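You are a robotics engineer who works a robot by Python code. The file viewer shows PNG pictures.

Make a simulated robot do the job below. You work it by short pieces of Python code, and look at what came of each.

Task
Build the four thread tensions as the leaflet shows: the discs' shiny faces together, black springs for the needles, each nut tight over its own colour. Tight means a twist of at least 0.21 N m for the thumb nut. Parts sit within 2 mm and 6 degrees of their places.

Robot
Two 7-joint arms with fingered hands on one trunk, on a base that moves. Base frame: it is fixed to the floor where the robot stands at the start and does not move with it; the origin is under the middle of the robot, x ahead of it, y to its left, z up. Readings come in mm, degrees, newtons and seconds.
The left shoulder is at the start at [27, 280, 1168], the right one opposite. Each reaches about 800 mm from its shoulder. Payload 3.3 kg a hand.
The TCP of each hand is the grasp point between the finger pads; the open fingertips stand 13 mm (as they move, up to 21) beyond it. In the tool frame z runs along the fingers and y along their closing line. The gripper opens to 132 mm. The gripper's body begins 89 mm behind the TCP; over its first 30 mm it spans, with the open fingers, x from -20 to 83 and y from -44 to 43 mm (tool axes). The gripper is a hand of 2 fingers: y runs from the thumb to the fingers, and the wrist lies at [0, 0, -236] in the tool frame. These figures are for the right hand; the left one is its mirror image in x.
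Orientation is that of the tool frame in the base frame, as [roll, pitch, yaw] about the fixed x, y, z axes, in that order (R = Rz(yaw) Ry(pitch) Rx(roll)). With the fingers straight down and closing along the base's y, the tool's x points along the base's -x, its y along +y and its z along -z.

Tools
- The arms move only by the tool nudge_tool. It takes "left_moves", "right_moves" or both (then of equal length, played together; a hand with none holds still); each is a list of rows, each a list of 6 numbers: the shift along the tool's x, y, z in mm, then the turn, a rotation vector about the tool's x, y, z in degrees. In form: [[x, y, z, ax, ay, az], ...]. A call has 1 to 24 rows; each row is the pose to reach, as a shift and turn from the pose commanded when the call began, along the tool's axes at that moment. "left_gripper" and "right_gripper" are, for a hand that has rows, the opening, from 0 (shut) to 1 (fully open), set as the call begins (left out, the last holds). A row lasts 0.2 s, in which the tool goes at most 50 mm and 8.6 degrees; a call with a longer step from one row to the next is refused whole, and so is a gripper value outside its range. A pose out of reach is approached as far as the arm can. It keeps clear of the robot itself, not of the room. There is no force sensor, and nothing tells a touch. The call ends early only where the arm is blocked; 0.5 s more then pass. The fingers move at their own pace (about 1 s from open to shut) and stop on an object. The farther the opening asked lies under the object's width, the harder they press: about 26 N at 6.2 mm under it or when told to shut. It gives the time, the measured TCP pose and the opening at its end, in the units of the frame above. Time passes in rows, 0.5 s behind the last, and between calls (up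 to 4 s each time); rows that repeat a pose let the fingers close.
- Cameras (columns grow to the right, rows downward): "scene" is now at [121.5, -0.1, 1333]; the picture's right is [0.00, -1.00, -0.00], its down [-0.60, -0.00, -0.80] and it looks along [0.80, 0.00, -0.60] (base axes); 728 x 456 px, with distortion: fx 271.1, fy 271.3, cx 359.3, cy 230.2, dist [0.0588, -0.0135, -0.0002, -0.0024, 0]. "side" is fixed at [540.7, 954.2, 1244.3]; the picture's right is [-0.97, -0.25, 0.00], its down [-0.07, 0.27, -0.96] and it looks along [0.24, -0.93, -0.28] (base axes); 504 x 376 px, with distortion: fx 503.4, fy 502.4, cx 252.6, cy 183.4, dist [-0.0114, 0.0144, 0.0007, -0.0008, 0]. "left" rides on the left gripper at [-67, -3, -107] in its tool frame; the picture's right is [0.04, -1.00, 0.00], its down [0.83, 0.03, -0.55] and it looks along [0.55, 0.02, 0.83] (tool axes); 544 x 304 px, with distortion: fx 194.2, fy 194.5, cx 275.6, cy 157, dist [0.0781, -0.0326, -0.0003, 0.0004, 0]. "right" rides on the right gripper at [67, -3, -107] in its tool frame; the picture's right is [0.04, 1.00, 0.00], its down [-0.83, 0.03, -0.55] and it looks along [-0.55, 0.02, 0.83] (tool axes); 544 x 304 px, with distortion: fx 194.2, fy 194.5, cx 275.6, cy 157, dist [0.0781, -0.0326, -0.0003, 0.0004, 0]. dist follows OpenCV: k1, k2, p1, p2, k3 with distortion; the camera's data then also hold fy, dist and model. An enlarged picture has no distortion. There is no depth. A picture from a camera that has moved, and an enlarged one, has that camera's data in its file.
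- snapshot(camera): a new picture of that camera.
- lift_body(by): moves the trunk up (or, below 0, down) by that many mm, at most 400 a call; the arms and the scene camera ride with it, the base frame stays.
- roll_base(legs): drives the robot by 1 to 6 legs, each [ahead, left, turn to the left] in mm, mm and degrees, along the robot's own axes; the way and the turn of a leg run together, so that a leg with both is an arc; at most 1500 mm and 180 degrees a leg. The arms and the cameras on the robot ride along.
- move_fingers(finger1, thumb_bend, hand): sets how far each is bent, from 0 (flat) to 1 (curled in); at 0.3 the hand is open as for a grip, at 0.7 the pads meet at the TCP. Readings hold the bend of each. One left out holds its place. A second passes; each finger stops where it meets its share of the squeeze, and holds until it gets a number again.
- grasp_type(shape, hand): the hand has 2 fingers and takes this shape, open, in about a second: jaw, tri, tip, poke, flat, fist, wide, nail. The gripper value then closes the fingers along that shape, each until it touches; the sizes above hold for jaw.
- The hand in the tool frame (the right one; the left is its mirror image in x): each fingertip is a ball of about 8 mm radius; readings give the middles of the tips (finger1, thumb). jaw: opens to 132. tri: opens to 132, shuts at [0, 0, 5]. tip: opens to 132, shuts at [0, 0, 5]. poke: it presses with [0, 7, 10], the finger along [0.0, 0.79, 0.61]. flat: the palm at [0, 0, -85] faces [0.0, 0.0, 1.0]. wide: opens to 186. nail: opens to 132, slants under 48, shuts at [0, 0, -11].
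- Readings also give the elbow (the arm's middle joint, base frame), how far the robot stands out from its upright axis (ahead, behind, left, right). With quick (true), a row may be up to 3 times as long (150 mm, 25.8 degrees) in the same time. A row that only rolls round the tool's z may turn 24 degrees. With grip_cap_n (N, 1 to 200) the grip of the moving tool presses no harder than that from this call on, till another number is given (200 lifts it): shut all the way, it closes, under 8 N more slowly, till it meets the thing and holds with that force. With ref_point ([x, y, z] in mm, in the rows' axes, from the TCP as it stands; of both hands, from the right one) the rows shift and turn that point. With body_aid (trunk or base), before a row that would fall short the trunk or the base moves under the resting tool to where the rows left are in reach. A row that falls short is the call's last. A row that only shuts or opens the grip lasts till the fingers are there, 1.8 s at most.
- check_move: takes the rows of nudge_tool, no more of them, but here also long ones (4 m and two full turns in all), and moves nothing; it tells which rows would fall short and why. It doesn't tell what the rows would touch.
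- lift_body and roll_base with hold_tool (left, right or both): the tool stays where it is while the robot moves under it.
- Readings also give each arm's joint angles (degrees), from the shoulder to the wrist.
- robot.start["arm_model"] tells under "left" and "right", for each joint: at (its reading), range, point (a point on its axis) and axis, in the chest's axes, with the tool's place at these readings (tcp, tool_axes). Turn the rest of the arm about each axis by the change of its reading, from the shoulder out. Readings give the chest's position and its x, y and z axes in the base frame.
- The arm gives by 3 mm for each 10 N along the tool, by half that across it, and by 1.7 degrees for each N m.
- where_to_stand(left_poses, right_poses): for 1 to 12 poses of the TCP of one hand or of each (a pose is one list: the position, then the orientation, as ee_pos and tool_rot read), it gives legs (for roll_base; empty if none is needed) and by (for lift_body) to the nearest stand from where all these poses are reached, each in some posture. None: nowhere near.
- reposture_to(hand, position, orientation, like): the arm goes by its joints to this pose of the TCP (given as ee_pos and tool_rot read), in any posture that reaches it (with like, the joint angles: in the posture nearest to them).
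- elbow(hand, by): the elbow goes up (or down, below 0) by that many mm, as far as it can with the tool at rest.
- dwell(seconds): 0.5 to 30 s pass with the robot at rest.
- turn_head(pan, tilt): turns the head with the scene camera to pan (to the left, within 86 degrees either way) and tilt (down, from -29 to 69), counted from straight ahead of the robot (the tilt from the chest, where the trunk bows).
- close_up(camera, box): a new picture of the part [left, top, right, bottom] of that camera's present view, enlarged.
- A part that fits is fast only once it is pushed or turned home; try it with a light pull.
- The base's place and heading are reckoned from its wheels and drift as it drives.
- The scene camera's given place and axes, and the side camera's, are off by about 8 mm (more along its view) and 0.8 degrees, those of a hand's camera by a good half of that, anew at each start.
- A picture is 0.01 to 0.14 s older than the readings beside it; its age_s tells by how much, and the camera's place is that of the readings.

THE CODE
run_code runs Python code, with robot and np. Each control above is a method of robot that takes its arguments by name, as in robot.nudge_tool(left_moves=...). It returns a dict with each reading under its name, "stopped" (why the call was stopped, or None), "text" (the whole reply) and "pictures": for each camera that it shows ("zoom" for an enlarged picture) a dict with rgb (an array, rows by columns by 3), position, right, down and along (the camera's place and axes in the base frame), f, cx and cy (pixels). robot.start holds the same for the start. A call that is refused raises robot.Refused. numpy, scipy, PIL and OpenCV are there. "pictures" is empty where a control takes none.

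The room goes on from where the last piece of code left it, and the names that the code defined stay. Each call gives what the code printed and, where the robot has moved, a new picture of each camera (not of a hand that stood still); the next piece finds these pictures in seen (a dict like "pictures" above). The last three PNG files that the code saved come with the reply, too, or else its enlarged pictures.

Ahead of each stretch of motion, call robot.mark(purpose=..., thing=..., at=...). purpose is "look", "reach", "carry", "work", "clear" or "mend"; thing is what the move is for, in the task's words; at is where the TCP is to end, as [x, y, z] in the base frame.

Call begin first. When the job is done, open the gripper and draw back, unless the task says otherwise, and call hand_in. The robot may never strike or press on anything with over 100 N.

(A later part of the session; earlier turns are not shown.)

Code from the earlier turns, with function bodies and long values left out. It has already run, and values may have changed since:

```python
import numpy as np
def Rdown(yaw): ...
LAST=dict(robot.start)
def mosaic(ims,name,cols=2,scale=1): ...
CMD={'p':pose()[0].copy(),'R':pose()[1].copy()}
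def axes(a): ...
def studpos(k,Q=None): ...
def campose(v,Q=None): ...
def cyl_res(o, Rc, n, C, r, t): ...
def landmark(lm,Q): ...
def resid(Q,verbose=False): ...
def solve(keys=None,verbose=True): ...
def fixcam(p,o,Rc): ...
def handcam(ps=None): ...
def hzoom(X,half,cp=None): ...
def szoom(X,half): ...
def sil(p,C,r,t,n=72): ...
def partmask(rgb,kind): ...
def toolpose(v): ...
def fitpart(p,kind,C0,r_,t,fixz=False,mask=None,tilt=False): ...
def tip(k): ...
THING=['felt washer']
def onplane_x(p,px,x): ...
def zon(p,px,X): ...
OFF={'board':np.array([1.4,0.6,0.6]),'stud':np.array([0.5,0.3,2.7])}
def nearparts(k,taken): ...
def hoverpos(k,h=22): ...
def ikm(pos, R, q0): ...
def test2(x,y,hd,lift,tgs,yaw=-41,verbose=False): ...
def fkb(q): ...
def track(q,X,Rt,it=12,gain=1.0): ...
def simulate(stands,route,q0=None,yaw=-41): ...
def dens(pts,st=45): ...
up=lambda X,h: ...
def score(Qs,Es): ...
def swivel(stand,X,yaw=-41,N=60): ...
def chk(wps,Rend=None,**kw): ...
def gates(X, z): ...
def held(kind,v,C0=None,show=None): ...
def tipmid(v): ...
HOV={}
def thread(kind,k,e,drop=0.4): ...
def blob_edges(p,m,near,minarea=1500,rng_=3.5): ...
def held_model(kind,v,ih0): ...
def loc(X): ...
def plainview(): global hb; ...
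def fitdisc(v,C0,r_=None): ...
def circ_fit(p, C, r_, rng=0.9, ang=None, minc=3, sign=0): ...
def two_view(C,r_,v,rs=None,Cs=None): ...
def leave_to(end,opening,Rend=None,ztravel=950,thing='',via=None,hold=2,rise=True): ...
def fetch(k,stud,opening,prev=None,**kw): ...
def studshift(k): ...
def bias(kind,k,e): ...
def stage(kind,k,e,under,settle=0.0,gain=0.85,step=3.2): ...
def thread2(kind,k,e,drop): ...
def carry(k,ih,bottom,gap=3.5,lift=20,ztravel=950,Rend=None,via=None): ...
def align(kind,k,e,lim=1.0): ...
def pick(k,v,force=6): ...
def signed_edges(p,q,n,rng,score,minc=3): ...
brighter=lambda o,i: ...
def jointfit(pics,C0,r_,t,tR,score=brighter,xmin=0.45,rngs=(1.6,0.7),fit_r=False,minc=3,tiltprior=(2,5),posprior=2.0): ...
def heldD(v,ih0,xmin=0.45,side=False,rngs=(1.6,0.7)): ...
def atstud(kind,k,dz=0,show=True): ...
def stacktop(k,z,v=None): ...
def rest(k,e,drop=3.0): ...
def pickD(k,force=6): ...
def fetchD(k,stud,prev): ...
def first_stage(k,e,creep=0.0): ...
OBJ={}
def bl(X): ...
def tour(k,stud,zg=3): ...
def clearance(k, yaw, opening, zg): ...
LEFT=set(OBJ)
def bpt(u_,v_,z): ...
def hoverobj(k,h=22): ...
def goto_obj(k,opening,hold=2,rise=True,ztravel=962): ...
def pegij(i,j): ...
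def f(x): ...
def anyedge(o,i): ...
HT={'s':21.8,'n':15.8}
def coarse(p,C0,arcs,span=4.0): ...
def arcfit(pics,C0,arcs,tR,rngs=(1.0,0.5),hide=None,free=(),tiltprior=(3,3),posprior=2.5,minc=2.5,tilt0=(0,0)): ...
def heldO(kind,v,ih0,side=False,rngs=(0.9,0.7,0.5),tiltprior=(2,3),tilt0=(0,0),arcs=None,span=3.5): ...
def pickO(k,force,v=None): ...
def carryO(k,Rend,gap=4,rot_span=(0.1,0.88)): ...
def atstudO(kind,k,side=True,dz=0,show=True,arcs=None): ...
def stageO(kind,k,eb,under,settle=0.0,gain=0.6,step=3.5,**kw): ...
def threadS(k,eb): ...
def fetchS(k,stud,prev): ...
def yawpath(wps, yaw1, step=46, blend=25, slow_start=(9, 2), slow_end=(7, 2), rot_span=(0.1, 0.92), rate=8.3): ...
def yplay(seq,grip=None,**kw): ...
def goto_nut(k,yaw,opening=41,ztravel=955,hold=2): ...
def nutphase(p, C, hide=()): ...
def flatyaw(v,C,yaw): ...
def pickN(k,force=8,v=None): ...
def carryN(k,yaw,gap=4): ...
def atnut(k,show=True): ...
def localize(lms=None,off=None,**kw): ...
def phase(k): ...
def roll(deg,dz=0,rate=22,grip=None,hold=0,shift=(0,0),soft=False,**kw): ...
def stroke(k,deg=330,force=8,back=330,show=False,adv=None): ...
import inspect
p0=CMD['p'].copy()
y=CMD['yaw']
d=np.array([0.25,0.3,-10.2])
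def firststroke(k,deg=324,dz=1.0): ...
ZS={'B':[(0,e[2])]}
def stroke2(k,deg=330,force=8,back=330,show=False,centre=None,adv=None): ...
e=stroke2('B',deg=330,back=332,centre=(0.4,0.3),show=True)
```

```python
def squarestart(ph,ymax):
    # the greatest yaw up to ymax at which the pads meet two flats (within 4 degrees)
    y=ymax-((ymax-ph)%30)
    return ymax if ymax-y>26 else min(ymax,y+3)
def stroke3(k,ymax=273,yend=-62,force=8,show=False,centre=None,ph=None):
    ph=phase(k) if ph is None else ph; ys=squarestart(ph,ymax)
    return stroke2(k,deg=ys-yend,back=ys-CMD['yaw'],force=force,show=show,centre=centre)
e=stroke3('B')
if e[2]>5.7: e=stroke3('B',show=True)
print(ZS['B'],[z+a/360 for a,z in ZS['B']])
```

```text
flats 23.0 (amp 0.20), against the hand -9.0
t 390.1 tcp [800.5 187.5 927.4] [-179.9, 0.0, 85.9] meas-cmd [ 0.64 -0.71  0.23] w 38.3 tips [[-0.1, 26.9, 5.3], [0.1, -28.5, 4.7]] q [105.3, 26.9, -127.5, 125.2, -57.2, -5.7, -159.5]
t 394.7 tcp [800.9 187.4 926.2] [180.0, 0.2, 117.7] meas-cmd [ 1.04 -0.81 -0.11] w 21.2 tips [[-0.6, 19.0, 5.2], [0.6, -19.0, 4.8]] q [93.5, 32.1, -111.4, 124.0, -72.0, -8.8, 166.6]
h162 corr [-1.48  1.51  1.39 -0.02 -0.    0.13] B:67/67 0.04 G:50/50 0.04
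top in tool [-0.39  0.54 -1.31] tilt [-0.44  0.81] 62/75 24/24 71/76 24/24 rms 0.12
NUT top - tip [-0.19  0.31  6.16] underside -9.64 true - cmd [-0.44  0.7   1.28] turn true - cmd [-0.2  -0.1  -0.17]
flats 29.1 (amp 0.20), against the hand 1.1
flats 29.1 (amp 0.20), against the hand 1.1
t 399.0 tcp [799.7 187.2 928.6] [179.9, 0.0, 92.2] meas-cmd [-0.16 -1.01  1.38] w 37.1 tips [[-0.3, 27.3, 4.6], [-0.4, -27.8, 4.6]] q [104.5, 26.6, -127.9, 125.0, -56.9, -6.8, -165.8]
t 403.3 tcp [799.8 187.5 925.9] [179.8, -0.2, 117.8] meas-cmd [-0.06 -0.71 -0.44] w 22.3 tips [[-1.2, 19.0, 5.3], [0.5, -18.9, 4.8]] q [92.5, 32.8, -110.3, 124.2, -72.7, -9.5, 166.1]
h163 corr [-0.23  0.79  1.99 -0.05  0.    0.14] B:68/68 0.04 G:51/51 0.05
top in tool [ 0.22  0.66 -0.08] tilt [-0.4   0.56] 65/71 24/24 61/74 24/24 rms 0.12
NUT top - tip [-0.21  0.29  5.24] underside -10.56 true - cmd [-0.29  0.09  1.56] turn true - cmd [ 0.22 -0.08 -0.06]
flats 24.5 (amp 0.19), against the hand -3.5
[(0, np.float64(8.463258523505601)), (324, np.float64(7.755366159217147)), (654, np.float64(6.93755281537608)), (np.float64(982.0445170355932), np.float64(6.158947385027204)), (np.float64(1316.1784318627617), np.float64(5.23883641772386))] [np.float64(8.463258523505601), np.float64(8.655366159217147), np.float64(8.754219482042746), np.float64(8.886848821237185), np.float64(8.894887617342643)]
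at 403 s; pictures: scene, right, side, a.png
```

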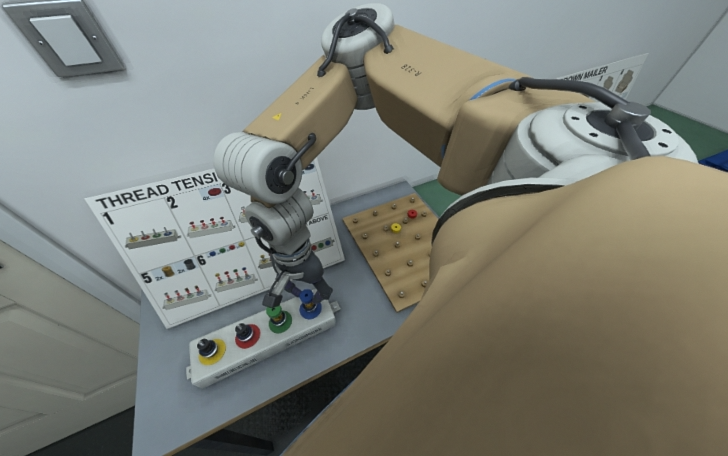

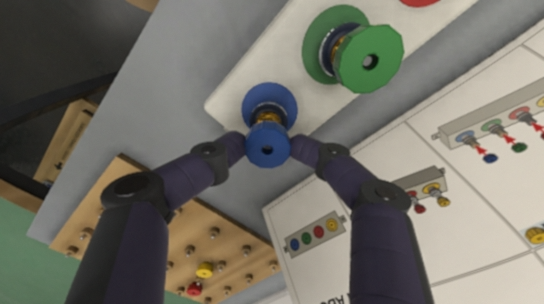

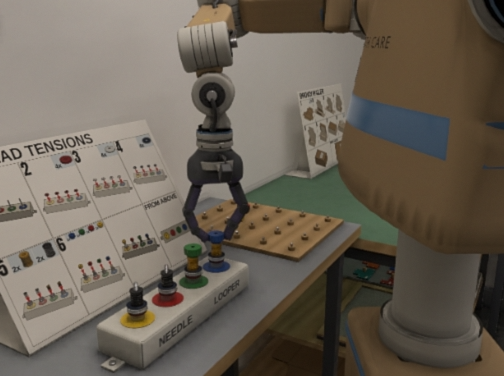

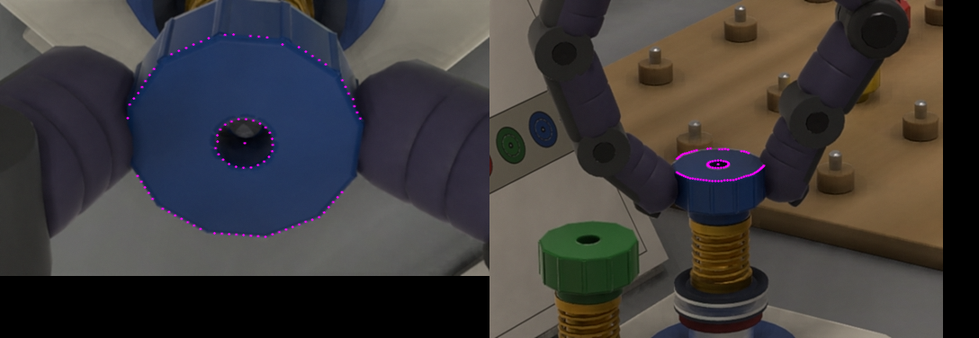

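```python
def laststroke(k,deg,ymax=273,force=20,slow=70,show=True,adv=None):
    ph=phase(k); ys=squarestart(ph,ymax); deg=min(deg,ys+62) 
    up_=float(np.clip(-0.9-HOV['ih'][2],-1,1)) if abs(HOV['ih'][2]+0.9)>0.5 else 0; adv=deg/400 if adv is None else adv
    robot.mark(purpose='work',thing=THING[0],at=[float(x) for x in CMD['p']+[0,0,up_-adv]])
    roll(-(ys-CMD['yaw']),dz=-up_,rate=23.8,grip=38/132,hold=1)
    p0=CMD['p'].copy(); y0=CMD['yaw']; fast=max(deg-slow,0); n=int(np.ceil(fast/23.7)); m=int(np.ceil((deg-fast)/14))
    an=np.r_[0,np.arange(1,n+1)/max(n,1)*fast,fast+np.arange(1,m+1)/m*(deg-fast)]
    yplay([(p0-[0,0,adv*a/deg],y0-a) for a in an],grip=0,grip_cap_n=force)
    e=atnut(k,show); phase(k); ZS[k].append((ZS[k][-1][0]+deg,e[2])); return e
e=laststroke('B',330); print(CMD['yaw'])
```

```text
flats 24.5 (amp 0.19), against the hand -3.5
t 407.4 tcp [800.  186.4 926.1] [179.9, 0.0, 87.5] meas-cmd [ 0.14 -1.81  0.58] w 38.3 tips [[-0.1, 26.8, 5.6], [0.1, -27.1, 4.6]] q [103.0, 27.7, -125.5, 124.8, -59.2, -7.1, -161.6]
t 412.0 tcp [797.7 192.4 925.3] [179.9, -0.3, 118.4] meas-cmd [-2.16  4.19  0.61] w 21.3 tips [[0.1, 18.5, 5.1], [-0.1, -17.3, 3.9]] q [92.9, 32.1, -111.1, 124.1, -71.8, -9.3, 165.9]
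h164 corr [-0.67  0.9   1.46 -0.01  0.02  0.09] B:64/64 0.03 G:17/25 0.21
top in tool [-5.32  0.69 -0.65] tilt [-0.56  0.72] 52/64 24/24 60/62 23/24 rms 0.12
NUT top - tip [-0.08  0.44  4.65] underside -11.15 true - cmd [-2.83  5.09  2.07] turn true - cmd [0.3  0.07 0.49]
flats 9.9 (amp 0.20), against the hand 11.9
-62.0
at 412 s; pictures: scene, right, side, a.png
```

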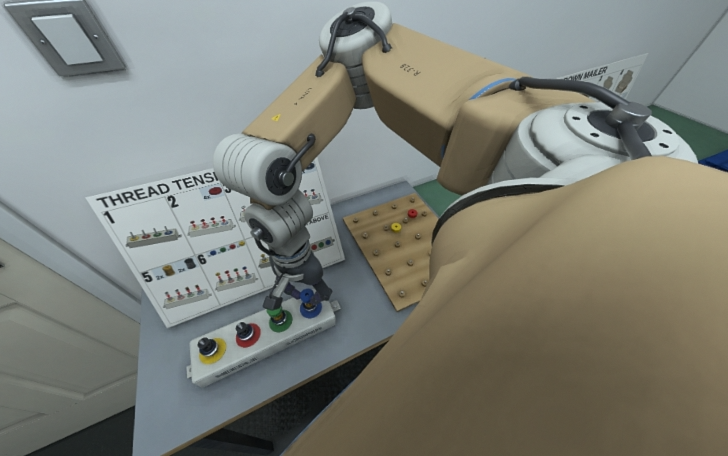

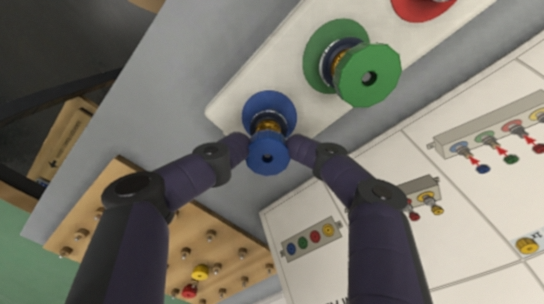

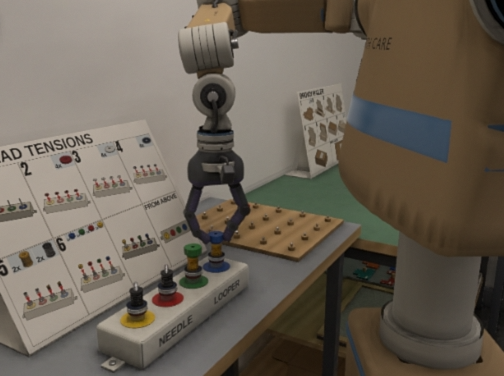

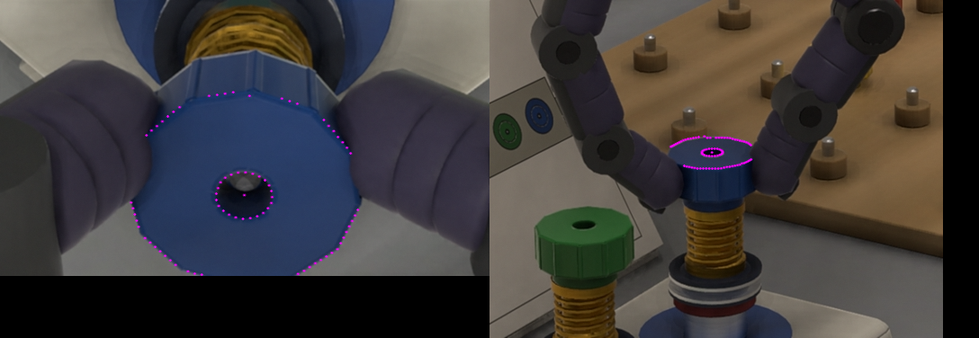

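```python
def snug(k,ph,deg=8,force=26,minback=8,centre=None):
    ys=CMD['yaw']+minback+((ph-CMD['yaw']-minback)%30)
    sh=(0,0) if centre is None else tuple(tip(k)[:2]-np.array(centre)-CMD['p'][:2])
    robot.mark(purpose='work',thing=THING[0],at=[float(x) for x in CMD['p']+[sh[0],sh[1],0]])
    roll(-(ys-CMD['yaw']),rate=20,grip=38/132,hold=1,shift=sh)
    print('open:'); atnut(k,False); phase(k)
    roll(deg,rate=4,grip=0,hold=1,grip_cap_n=force)
    e=atnut(k,True); phase(k); return e
e=snug('B',9.9)
```

```text
t 413.5 tcp [802.6 187.8 925.1] [-180.0, 0.1, 129.6] meas-cmd [ 2.74 -0.41  0.41] w 37.9 tips [[0.3, 27.6, 5.8], [-0.3, -27.7, 4.8]] q [93.2, 32.1, -111.3, 123.9, -72.1, -9.1, 154.4]
open:
h165 corr [-2.46  1.01  1.3  -0.02 -0.02 -0.07] B:67/67 0.04 G:65/65 0.03
top in tool [-0.05 -0.06 -1.03] tilt [-1.03  0.67] 71/86 24/24 71/90 24/24 rms 0.12
NUT top - tip [-0.13  0.22  4.69] underside -11.11 true - cmd [0.28 0.6  1.71] turn true - cmd [-0.09 -0.08 -0.37]
flats 11.6 (amp 0.20), against the hand 1.7
t 416.0 tcp [802.8 187.5 924.8] [179.9, 0.1, 122.0] meas-cmd [ 2.94 -0.71  0.11] w 22.3 tips [[-0.3, 17.7, 6.1], [0.4, -18.9, 4.6]] q [94.3, 32.1, -112.0, 124.3, -71.5, -8.6, 162.4]
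h166 corr [-2.36  1.31  1.17 -0.03 -0.01 -0.08] B:66/66 0.05 G:59/59 0.04
top in tool [ 0.14 -0.31 -1.38] tilt [-0.43  0.54] 64/72 23/23 59/72 24/24 rms 0.12
NUT top - tip [-0.16  0.27  4.61] underside -11.19 true - cmd [0.58 0.61 1.27] turn true - cmd [-0.06 -0.15  0.02]
flats 11.6 (amp 0.19), against the hand 9.7
at 416 s; pictures: scene, right, side, a.png
```

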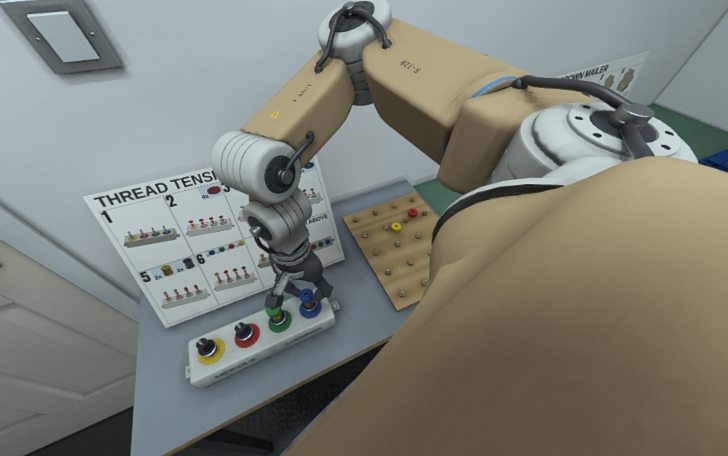

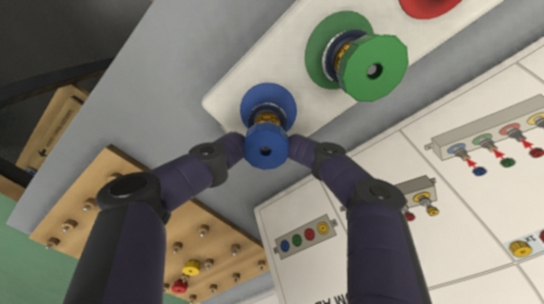

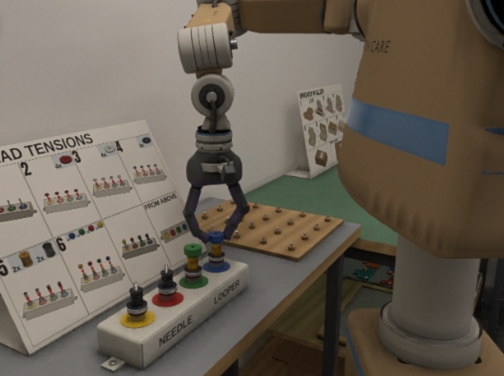

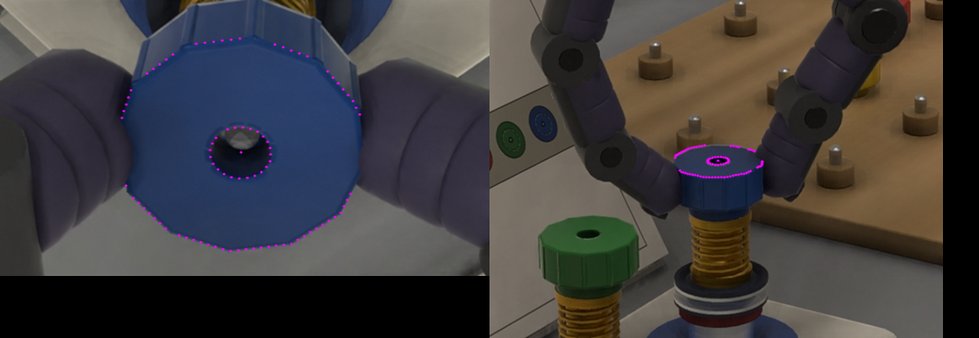

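```python
robot.mark(purpose='work',thing=THING[0],at=[float(x) for x in CMD['p']])
roll(6,rate=3)
e=atnut('B',True); phase('B'); print(LAST['right_tool_rot'],CMD['yaw'])
```

```text
t 416.7 tcp [800.5 185.5 924.5] [179.8, 0.3, 116.3] meas-cmd [ 0.64 -2.71 -0.19] w 21.7 tips [[-0.3, 17.7, 6.1], [-0.1, -17.8, 3.9]] q [94.0, 32.2, -111.6, 124.4, -72.0, -8.7, 168.3]
h167 corr [-0.2   2.75  1.9  -0.    0.    0.06] B:66/66 0.02 G:15/23 0.25
top in tool [ 0.67 -0.02 -1.05] tilt [-0.11  0.28] 59/68 23/23 51/60 24/24 rms 0.11
NUT top - tip [-0.27  0.34  4.71] underside -11.09 true - cmd [0.44 0.05 1.71] turn true - cmd [-0.18 -0.31  0.46]
flats 10.4 (amp 0.20), against the hand 14.5
[179.8, 0.3, 116.3] -64.1
at 417 s; pictures: scene, right, side, a.png
```

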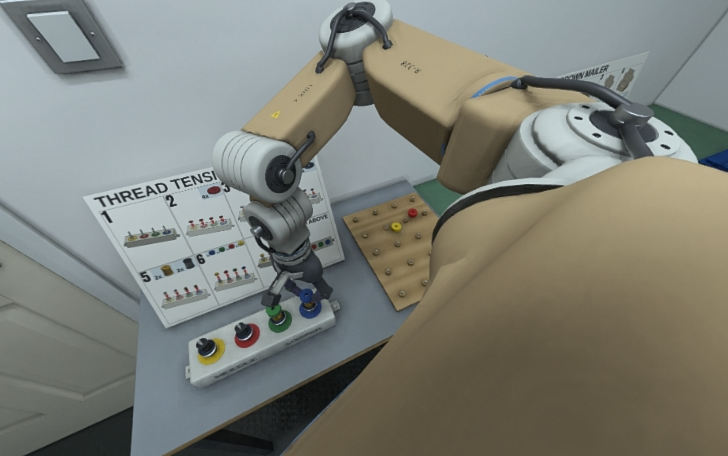

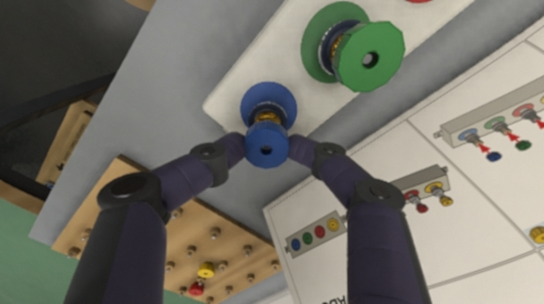

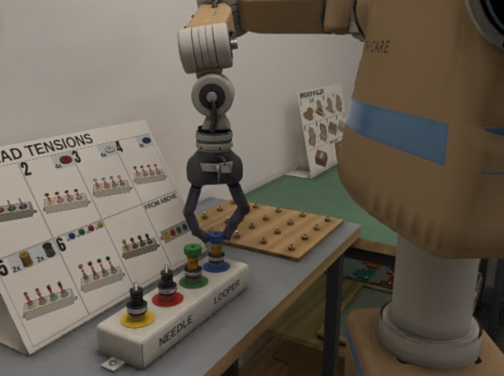

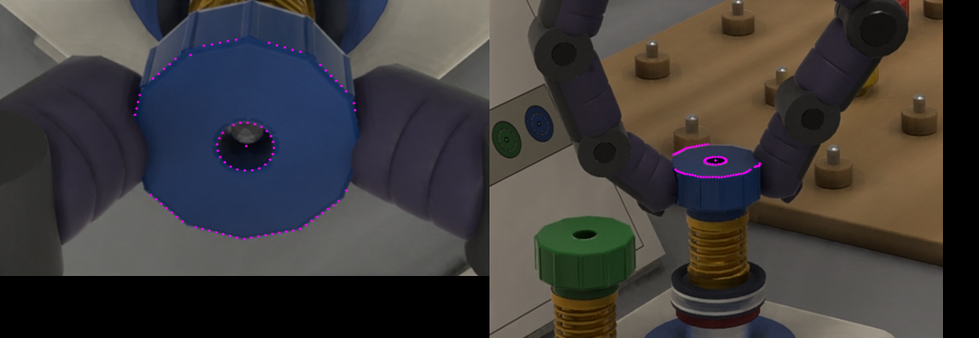

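```python
src=inspect.getsource(localize).replace('[2,2,2,.1,.1,.1]','[2,2,2,.1,.1,.6]')
exec(src)
for _ in range(2):
    e=atnut('B',False); phase('B')
v=HOV['v']
mosaic([hzoom(studpos(k),38,campose(v))['rgb'] for k in 'BG'],'a.png')
```

```text
h168 corr [-0.17  2.68  1.6  -0.02 -0.    1.07] B:56/56 0.03 G:46/46 0.04
top in tool [ 0.88  0.03 -1.36] tilt [-0.43  0.58] 60/68 23/23 54/69 24/24 rms 0.11
NUT top - tip [-0.32  0.48  4.72] underside -11.08 true - cmd [ 0.47 -0.03  1.41] turn true - cmd [-0.19 -0.32  1.47]
flats 11.4 (amp 0.20), against the hand -14.5
h169 corr [-0.17  2.69  1.66 -0.03 -0.    1.07] B:66/66 0.03 G:47/47 0.04
top in tool [ 0.86  0.03 -1.31] tilt [-0.49  0.51] 60/68 23/23 53/70 24/24 rms 0.11
NUT top - tip [-0.31  0.47  4.72] underside -11.08 true - cmd [ 0.47 -0.02  1.46] turn true - cmd [-0.21 -0.32  1.47]
flats 11.4 (amp 0.20), against the hand -14.5
at 417 s; pictures: a.png
```

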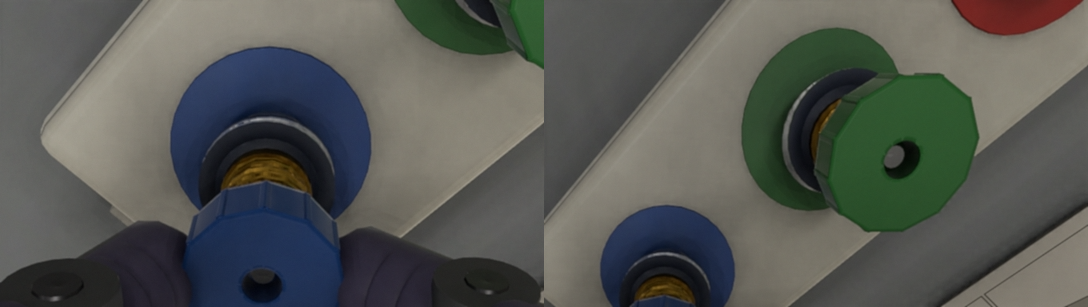

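```python
print(LEFT)
for k in ('nR','nY'):
    print(k,OBJ[k],[(y,round(float(clearance(k,y,41,4.2)),1)) for y in range(0,181,15)])
```

```text
{'nR', 'nY'}
nR [ 855.87 -210.42  846.5 ] [(0, -7.9), (15, -6.1), (30, -1.6), (45, 5.4), (60, 12.4), (75, 19.0), (90, 14.8), (105, 8.8), (120, 1.7), (135, -3.9), (150, -5.5), (165, -3.9), (180, -7.9)]
nY [ 849.64 -133.54  846.5 ] [(0, 0.1), (15, 1.5), (30, 6.6), (45, 7.5), (60, 9.2), (75, 10.3), (90, 3.7), (105, -2.9), (120, -6.9), (135, -9.0), (150, -4.6), (165, 1.6), (180, 0.1)]
at 417 s; pictures: none, as the robot has not moved
```

```python
THING[0]='red thumb nut'
goto_nut('nR',78,opening=41)
v=plainview()
C,tl,ims=heldO('n',v,CMD['R'].T@(OBJ['nR']-CMD['p']-OFF['board']),tiltprior=(.3,.3),span=4.5); y=flatyaw(v,C,CMD['yaw'])
print([(a,clearance('nR',y+a,41,4.2)) for a in (-30,0,30)])
mosaic(ims,'a.png')
```

```text
t 423.0 tcp [ 856.1 -212.9  869.5] [-179.9, 0.1, -101.8] meas-cmd [ 0.53 -1.98  0.7 ] w 43.0 tips [[-0.6, 29.1, 4.7], [-0.3, -29.0, 4.1]] q [90.9, 82.6, -123.6, 77.3, -57.4, 7.0, -67.1]
top in tool [-1.5   0.07 25.28] tilt [-0.07  0.51] 76/92 13/23 rms 0.13
flats at 25.8 amp 0.20 -> yaw 85.8
[(-30, np.float64(10.422871398896078)), (0, np.float64(16.063754749247774)), (30, np.float64(3.6186228369282))]
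at 423 s; pictures: scene, right, side, a.png
```

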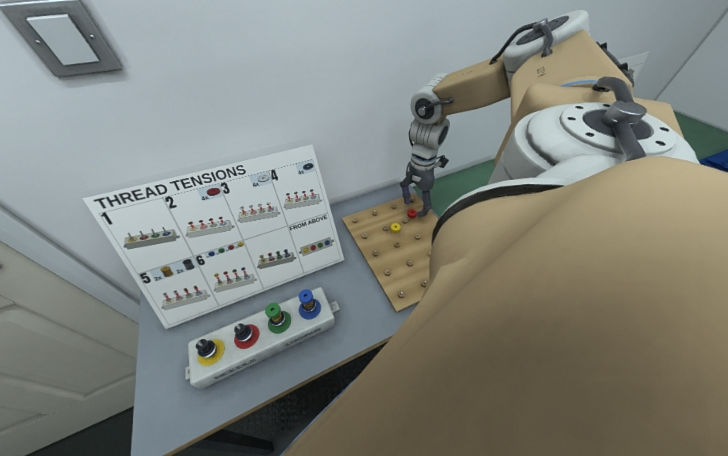

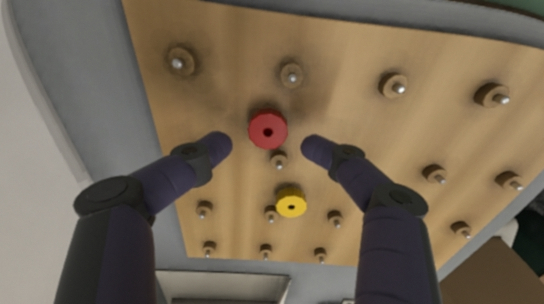

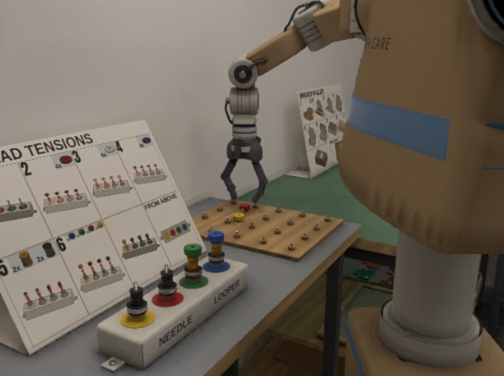

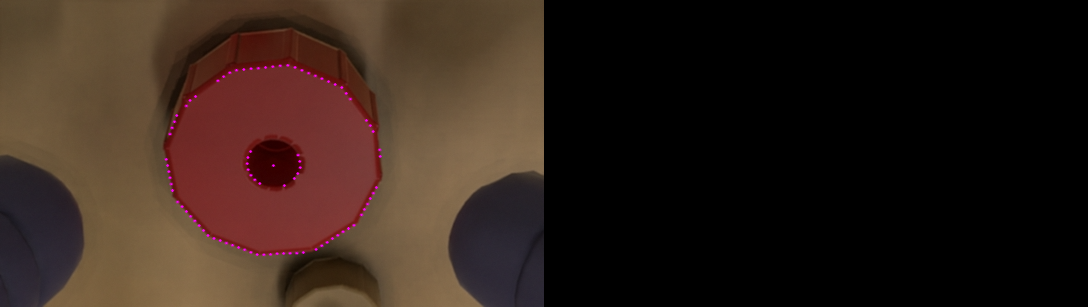

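```python
CAMT=np.array([67.,-3,-107])
def atdepth(v,C,z):
    tp,tR=toolpose(v); o=tR.T@(campose(v)[0]-tp); c=tR.T@(C-tp); return o+(c-o)*(z-o[2])/(c[2]-o[2])
def pickN2(k,v,C,y,force=8):
    dep=CMD['p'][2]-845.7; c=atdepth(v,C,dep); d=CMD['R']@c; d[2]=-(dep-0.2); print('in tool',c,'move',d)
    a=CMD['p']+[d[0]*.8,d[1]*.8,0]; y0=CMD['yaw']
    robot.mark(purpose='reach',thing=THING[0],at=[float(x) for x in a+[0,0,d[2]]])
    yplay([(a+[0,0,d[2]*s],y0+(y-y0)*t) for s,t in ((0.15,0.37),(0.4,0.74),(0.7,1),(0.93,1),(1,1))])
    v=plainview(); C,tl,ims=heldO('n',v,np.zeros(3),tiltprior=(.3,.3)); c=atdepth(v,C,0.2); print('at depth',c)
    if abs(c[0])>1.5 or abs(c[1])>2: mosaic(ims,'a.png'); return None
    yplay([(CMD['p'],CMD['yaw'])],grip=0,grip_cap_n=force); LEFT.discard(k)
    v=plainview(); C,tl,ims=heldO('n',v,np.zeros(3),tiltprior=(1,1)); c=atdepth(v,C,-0.1); print('held',c,tl)
    HOV['ih']=c; HOV['ib']=c+[0,0,HT['n']]; mosaic(ims,'a.png'); return c
c=pickN2('nR',v,C,y)
```

```text
in tool [-0.39  0.12 23.1 ] move [ -0.03   0.41 -22.9 ]
t 424.3 tcp [ 855.9 -212.5  844.9] [-180.0, 0.0, -94.4] meas-cmd [ 0.36 -1.9  -1.  ] w 43.0 tips [[-0.6, 29.1, 4.7], [-0.3, -29.0, 4.1]] q [85.9, 79.7, -125.4, 75.0, -50.8, 8.7, -72.8]
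top in tool [-1.23 -0.21  1.53] tilt [-0.16  0.44] 75/93 13/23 rms 0.12
at depth [-0.4  -0.17  0.2 ]
t 425.8 tcp [ 856.1 -212.5  845.1] [-180.0, 0.0, -94.4] meas-cmd [ 0.56 -1.9  -0.8 ] w 25.9 tips [[0.5, 19.1, 4.8], [0.3, -20.0, 4.3]] q [85.9, 79.8, -125.4, 75.1, -50.8, 8.7, -72.7]
top in tool [-0.84 -0.34  1.93] tilt [-1.01  0.34] 60/68 11/24 rms 0.11
held [ 0.41 -0.27 -0.1 ] [-1.01  0.34]
at 426 s; pictures: scene, right, side, a.png
```

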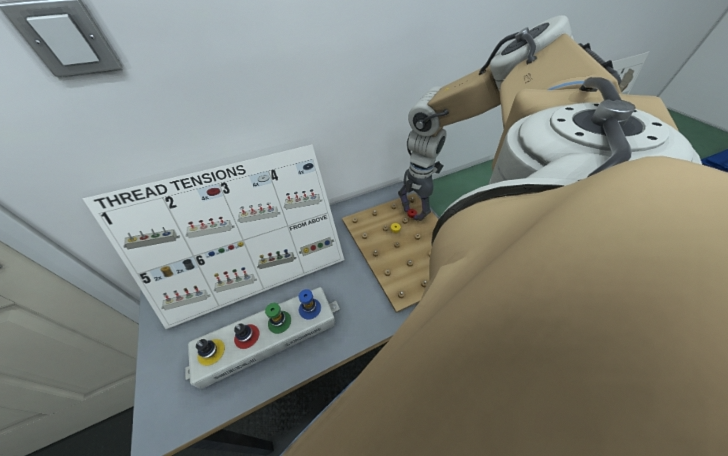

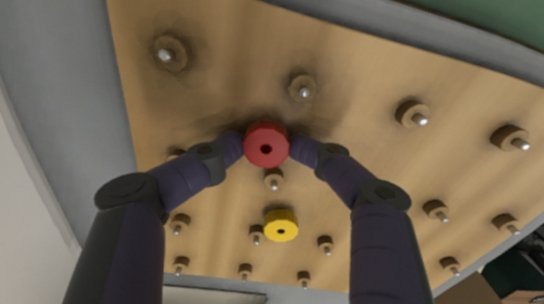

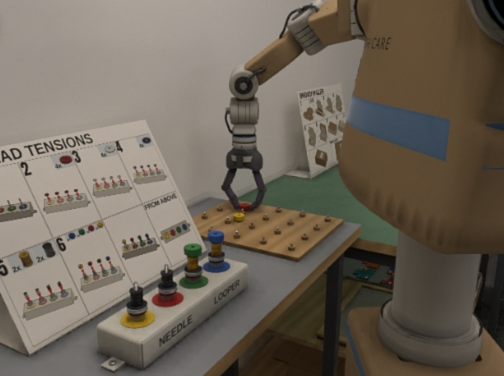

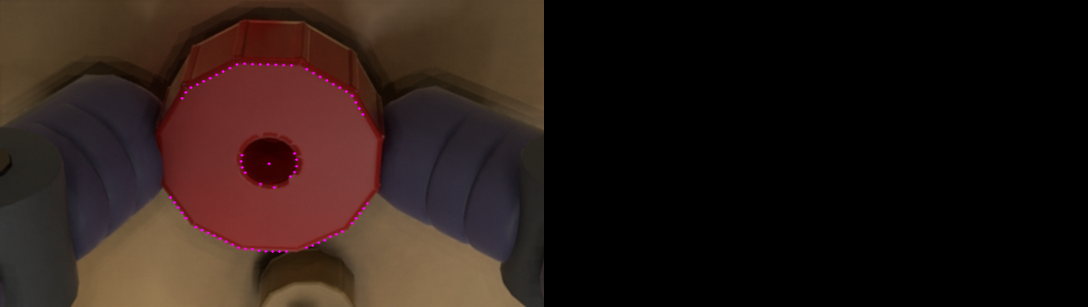

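```python
carryN('R',264)
e=atnut('R',True); print(HOV['ih'],HOV['bot']-tip('R'))
```

```text
t 433.0 tcp [837.9 313.3 941.7] [179.9, -0.2, 83.6] meas-cmd [ 1.45 -1.59  1.36] w 25.6 tips [[-0.1, 20.6, 4.8], [0.5, -20.7, 4.1]] q [98.4, 8.0, -113.7, 97.7, -66.3, 4.6, -160.5]
h173 corr [-1.04  1.23  0.24  0.09 -0.05  0.12] B:20/20 0.05 G:20/20 0.05 R:71/71 0.05 Y:71/71 0.03
top in tool [ 1.44 -0.09  0.05] tilt [-0.64  1.7 ] 54/75 24/24 67/70 24/24 rms 0.10
NUT top - tip [ 0.57  0.96 19.15] underside 3.35 true - cmd [ 0.41 -0.36  1.6 ] turn true - cmd [ 0.28 -0.17 -0.28]
[ 1.44 -0.09  0.05] [0.8  1.41 3.36]
at 433 s; pictures: scene, right, side, a.png
```

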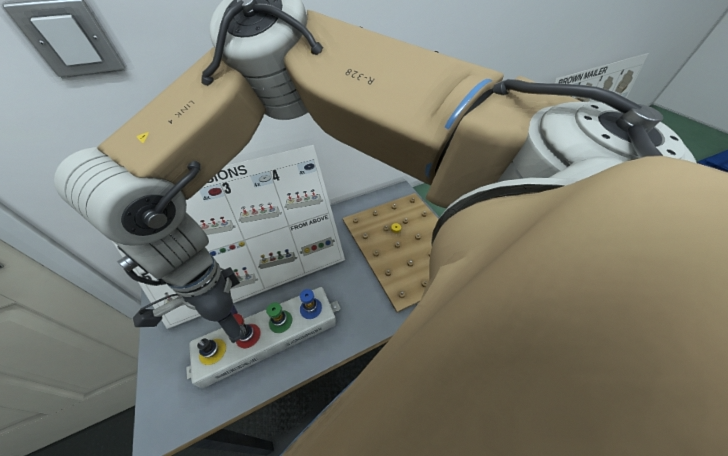

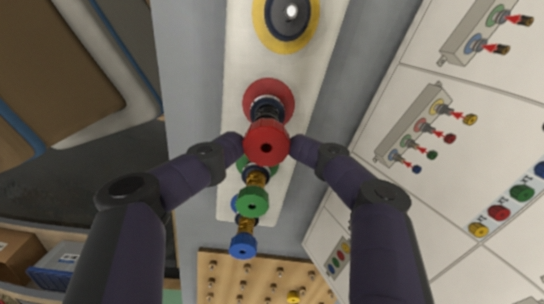

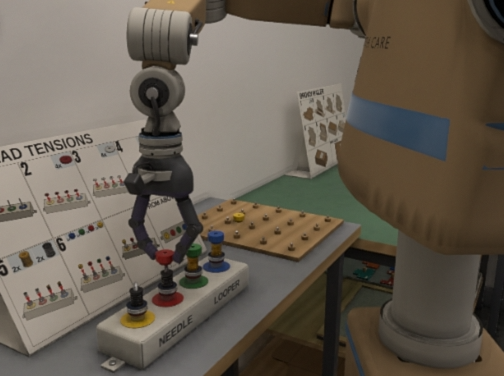

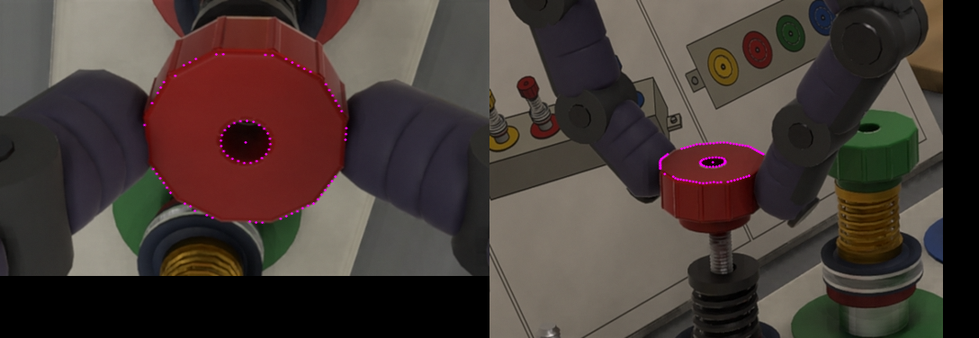

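```python
def seatnut(k,e):
    p0=CMD['p'].copy(); y=CMD['yaw']; eb=HOV['bot']-tip(k)
    d=np.array([-0.42*(e[0]+eb[0]),-0.42*(e[1]+eb[1]),1.3-eb[2]])
    robot.mark(purpose='carry',thing=THING[0],at=[float(x) for x in p0+d+[0,0,-10.2]])
    yplay([(p0+d*[1,1,.6],y),(p0+d,y)])
    e=atnut(k,True); eb=HOV['bot']-tip(k); m=0.5*(e+eb)[:2]; print('off axis',m)
    if np.hypot(*m)>0.85: return None
    p0=CMD['p'].copy(); d=np.array([-0.6*m[0],-0.6*m[1],-8.85-eb[2]])
    yplay([(p0+d*[1,1,s],y) for s in (0.15,0.45,0.76,1)])
    e=atnut(k,True); phase(k); ZS[k]=[(0,e[2])]; return e
e=seatnut('R',e)
```

```text
t 433.7 tcp [836.9 312.7 938.8] [179.9, -0.2, 83.6] meas-cmd [ 1.02 -1.19  0.52] w 25.6 tips [[-0.1, 20.6, 4.8], [0.5, -20.7, 4.1]] q [98.1, 8.1, -113.8, 98.0, -66.2, 4.2, -160.3]
h174 corr [-0.8   0.6   0.96  0.07 -0.04  0.09] B:21/21 0.03 G:21/21 0.03 R:71/71 0.04 Y:60/60 0.03
top in tool [ 1.66 -0.1  -0.22] tilt [-0.69  1.75] 54/73 24/24 66/71 24/24 rms 0.11
NUT top - tip [-0.17 -0.05 17.25] underside 1.45 true - cmd [ 0.23 -0.59  1.48] turn true - cmd [ 0.26 -0.16 -0.31]
off axis [-0.05  0.18]
t 435.0 tcp [837.  311.3 930.9] [179.9, -0.2, 83.6] meas-cmd [ 1.1  -2.49  2.92] w 23.8 tips [[1.0, 19.8, 5.2], [-0.7, -19.7, 4.6]] q [97.0, 7.9, -114.6, 97.1, -65.5, 3.3, -161.0]
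h175 corr [-0.82  1.14 -0.08  0.07 -0.05  0.13] B:20/20 0.06 G:25/25 0.04 R:70/70 0.04 Y:53/53 0.04
top in tool [ 2.69 -0.13 -0.55] tilt [0.45 1.14] 59/79 24/24 58/66 24/24 rms 0.12
NUT top - tip [-0.02  0.11  8.64] underside -7.16 true - cmd [ 0.28 -1.35  2.84] turn true - cmd [ 0.26 -0.17 -0.27]
flats 28.1 (amp 0.20), against the hand 4.1
at 435 s; pictures: scene, right, side, a.png
```

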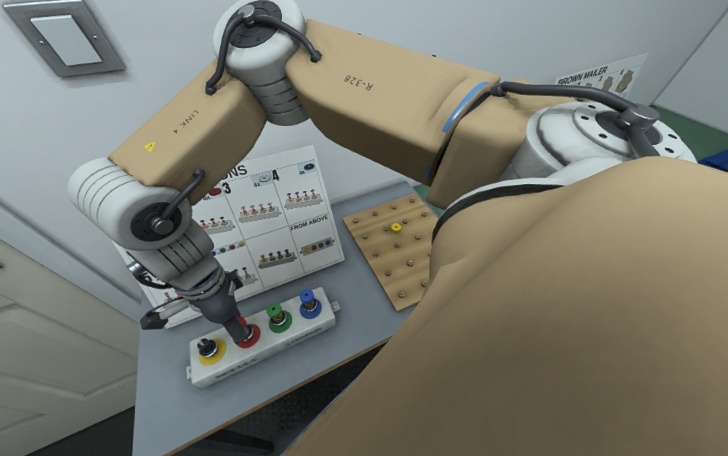

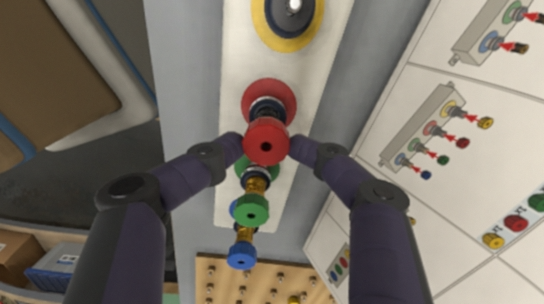

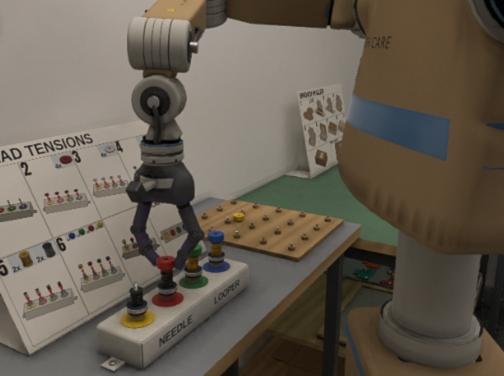

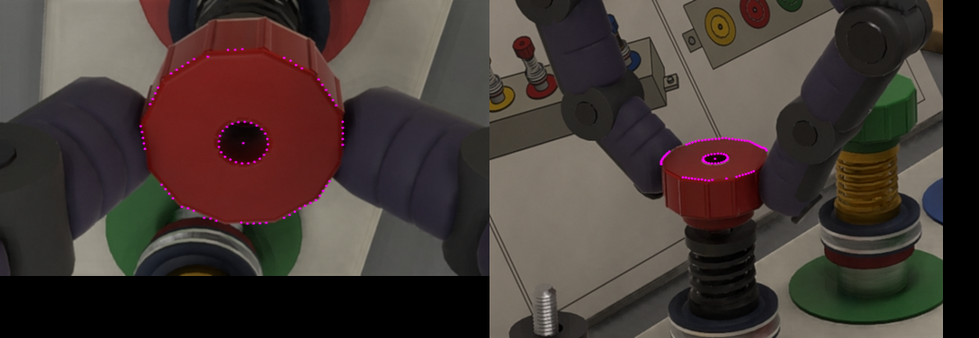

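```python
def firststroke2(k,off,deg=324,dz=1.0,keep=0.6):
    # the TCP circles the stud's axis, drawing in towards it as it turns
    p0=CMD['p'].copy(); y0=CMD['yaw']; A=np.r_[tip(k)[:2]-np.array(off),p0[2]]; ih=CMD['R'].T@(A-p0); print('ih',ih)
    n=int(np.ceil((deg-10)/23.7)); fr=np.r_[np.arange(1,n+1)/n*(deg-10),deg-2,deg]/deg
    seq=[(A-Rdown(y0-deg*a)@ih*(1-(1-keep)*a)+[0,0,-dz*a],y0-deg*a) for a in fr]
    robot.mark(purpose='work',thing=THING[0],at=[float(x) for x in seq[-1][0]])
    yplay(seq); e=atnut(k,True); phase(k); ZS[k].append((deg,e[2])); return e
e=firststroke2('R',(0.2,-0.4),deg=326)
```

```text
ih [1.64 0.08 0.  ]
t 438.7 tcp [837.  311.9 928.5] [179.7, 0.1, 117.6] meas-cmd [ 0.42 -2.62  1.52] w 25.4 tips [[1.0, 19.8, 5.2], [0.0, -18.7, 3.6]] q [91.9, 9.4, -107.0, 95.3, -73.1, -0.6, 162.3]
h176 corr [-0.06  0.78  0.63 -0.06  0.02  0.27] G:33/33 0.04 R:69/69 0.03 Y:72/72 0.03
top in tool [ 2.39  0.42 -1.35] tilt [0.04 1.5 ] 58/78 24/24 73/79 24/24 rms 0.11
NUT top - tip [-0.17 -0.03  7.74] underside -8.06 true - cmd [ 0.36 -1.84  2.15] turn true - cmd [-0.01 -0.3  -0.13]
flats 6.9 (amp 0.20), against the hand 8.9
at 439 s; pictures: scene, right, side, a.png
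```

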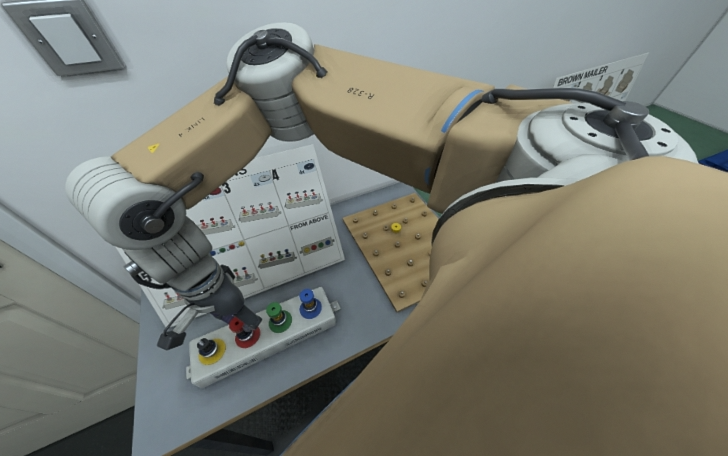

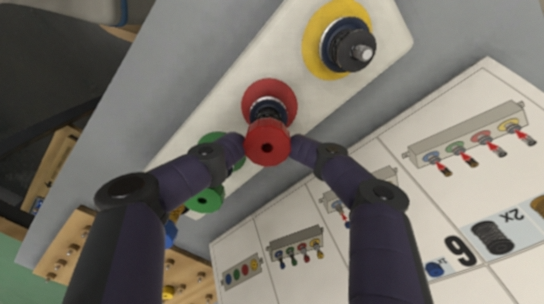

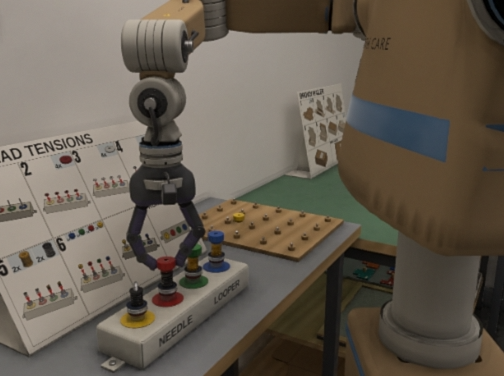

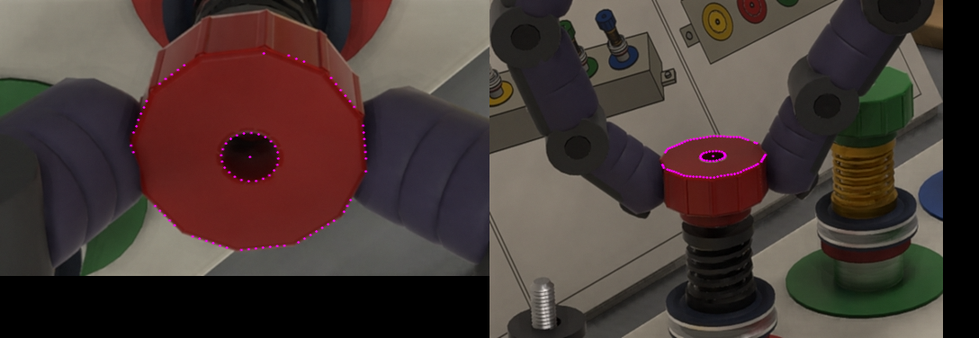

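```python
e=stroke3('R',ymax=270,yend=-65,centre=(0.15,-0.4),ph=6.9)
for i in range(2):
    if 5.6<e[2]<ZS['R'][-2][1]-0.5 and np.hypot(*HOV['ih'][:2])<2.2: e=stroke3('R',ymax=270,yend=-65,show=(i==1))
print([(round(float(a)),round(float(z),2)) for a,z in ZS['R']])
```

```text
t 442.7 tcp [837.7 314.4 929.8] [179.8, 0.1, 69.8] meas-cmd [ 1.49 -1.01  1.87] w 38.5 tips [[0.5, 27.3, 5.7], [-0.1, -27.1, 5.3]] q [108.0, 0.5, -131.7, 99.4, -46.8, 11.0, -139.0]
t 447.3 tcp [837.5 312.9 928.1] [-179.8, -0.1, 114.6] meas-cmd [ 1.29 -2.51  1.  ] w 23.7 tips [[0.0, 18.9, 3.9], [0.4, -19.2, 5.2]] q [92.3, 8.9, -107.6, 94.6, -72.5, 0.6, 165.2]
h177 corr [-1.44  1.94  0.95  0.01 -0.03  0.34] G:22/22 0.05 R:68/68 0.03 Y:73/73 0.04
top in tool [ 0.11  0.42 -0.59] tilt [-0.12  1.51] 54/72 24/24 67/73 24/24 rms 0.11
NUT top - tip [0.04 0.1  6.89] underside -8.91 true - cmd [-0.15 -0.57  1.94] turn true - cmd [ 0.02  0.2  -0.06]
flats 29.3 (amp 0.20), against the hand 4.3
flats 29.3 (amp 0.20), against the hand 4.3
t 451.7 tcp [838.  313.  928.5] [-179.8, -0.1, 90.3] meas-cmd [ 1.79 -2.41  1.4 ] w 37.5 tips [[-0.3, 26.8, 4.6], [-0.2, -27.4, 4.8]] q [108.0, 0.6, -132.1, 99.2, -46.2, 11.2, -159.5]
t 456.2 tcp [836.6 313.1 927.2] [179.7, 0.1, 115.1] meas-cmd [ 0.39 -2.31  0.98] w 24.2 tips [[-0.3, 19.2, 5.0], [-0.5, -20.3, 4.1]] q [90.5, 9.3, -105.1, 94.5, -74.9, -1.5, 164.3]
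h178 corr [-0.06  0.57  0.73 -0.1   0.03  0.48] G:24/24 0.04 R:70/70 0.05 Y:73/73 0.04
top in tool [ 1.33  0.17 -0.77] tilt [0.04 1.56] 62/80 24/24 71/78 24/24 rms 0.11
NUT top - tip [-0.24 -0.07  5.95] underside -9.85 true - cmd [ 0.33 -1.75  1.71] turn true - cmd [-0.07 -0.28  0.58]
flats 29.1 (amp 0.19), against the hand 4.1
flats 29.1 (amp 0.19), against the hand 4.1
t 460.6 tcp [836.2 313.6 927.5] [-180.0, -0.1, 89.9] meas-cmd [-0.01 -1.81  1.28] w 38.3 tips [[0.6, 27.1, 5.2], [0.4, -27.3, 5.0]] q [107.7, 0.4, -132.7, 99.2, -45.6, 10.8, -159.2]
t 465.4 tcp [837.4 314.2 926.3] [179.7, 0.2, 114.8] meas-cmd [ 1.19 -1.21  0.96] w 22.8 tips [[-0.9, 18.6, 5.2], [0.2, -19.9, 3.7]] q [90.6, 9.2, -105.7, 94.5, -74.3, -1.5, 164.4]
h179 corr [-1.36  0.72  0.29 -0.07  0.03  0.18] G:19/19 0.04 R:69/69 0.03 Y:73/73 0.03
top in tool [ 0.2   0.12 -1.33] tilt [0.17 1.62] 53/71 24/24 68/74 24/24 rms 0.11
NUT top - tip [-0.31  0.14  5.18] underside -10.62 true - cmd [-0.17 -0.49  1.25] turn true - cmd [-0.13 -0.33 -0.01]
flats 23.6 (amp 0.18), against the hand -1.4
[(0, 8.64), (326, 7.74), (641, 6.89), (976, 5.95), (1311, 5.18)]
at 465 s; pictures: scene, side, a.png
```

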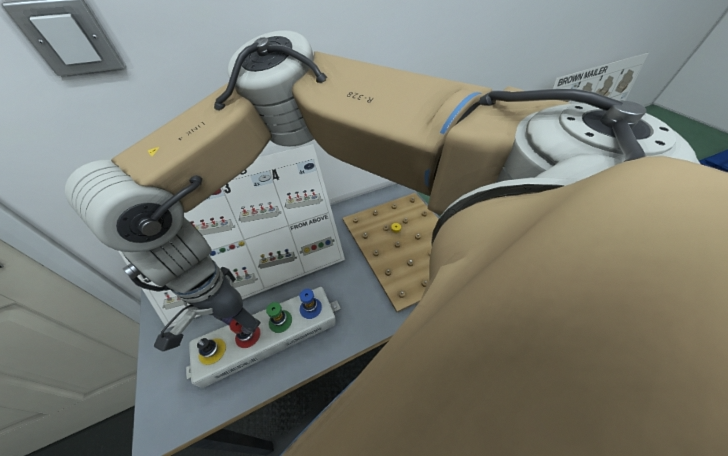

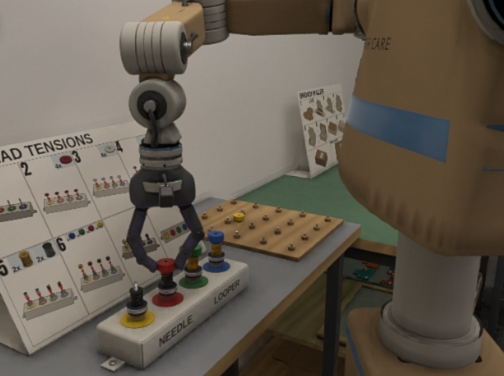

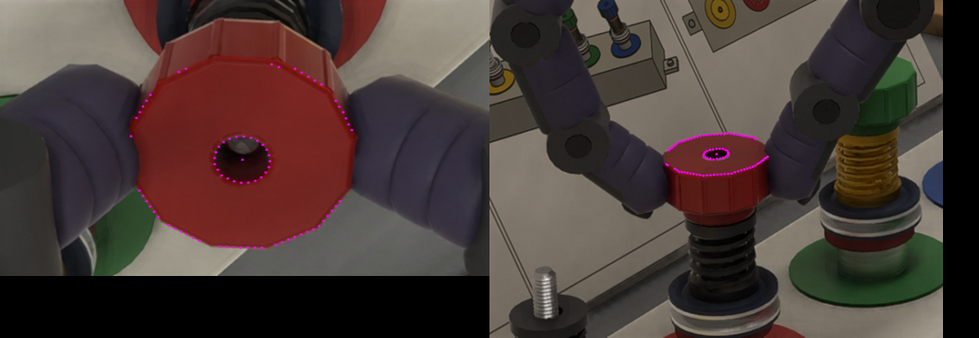

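```python
e=laststroke('R',205,ymax=240,force=20,slow=42); print(CMD['yaw'])
```

```text
flats 23.6 (amp 0.18), against the hand -1.4
t 469.4 tcp [837.  313.4 926.7] [179.9, 0.1, 56.6] meas-cmd [ 0.79 -2.01  1.36] w 38.6 tips [[0.5, 27.3, 5.1], [-0.1, -27.5, 4.2]] q [105.9, 2.1, -128.6, 98.7, -50.6, 9.9, -127.6]
t 472.9 tcp [838.5 315.  925.1] [180.0, 0.3, -148.8] meas-cmd [ 2.29 -0.41  0.27] w 23.0 tips [[0.0, 19.0, 5.4], [-0.3, -19.2, 4.1]] q [92.9, 8.8, -108.4, 95.1, -71.5, 0.4, 69.0]
h180 corr [-1.12  0.37  1.23 -0.03 -0.    0.66] G:61/61 0.03 R:67/67 0.04 Y:23/23 0.03
top in tool [ 1.23  0.36 -0.81] tilt [ 0.22 -0.25] 66/73 24/24 18/20 0/0 rms 0.11
NUT top - tip [-0.22  0.01  4.39] underside -11.41 true - cmd [ 1.17 -0.05  1.5 ] turn true - cmd [ 0.13 -0.26  0.27]
flats 5.2 (amp 0.20), against the hand 3.6
31.58848767995198
at 473 s; pictures: scene, right, side, a.png
```

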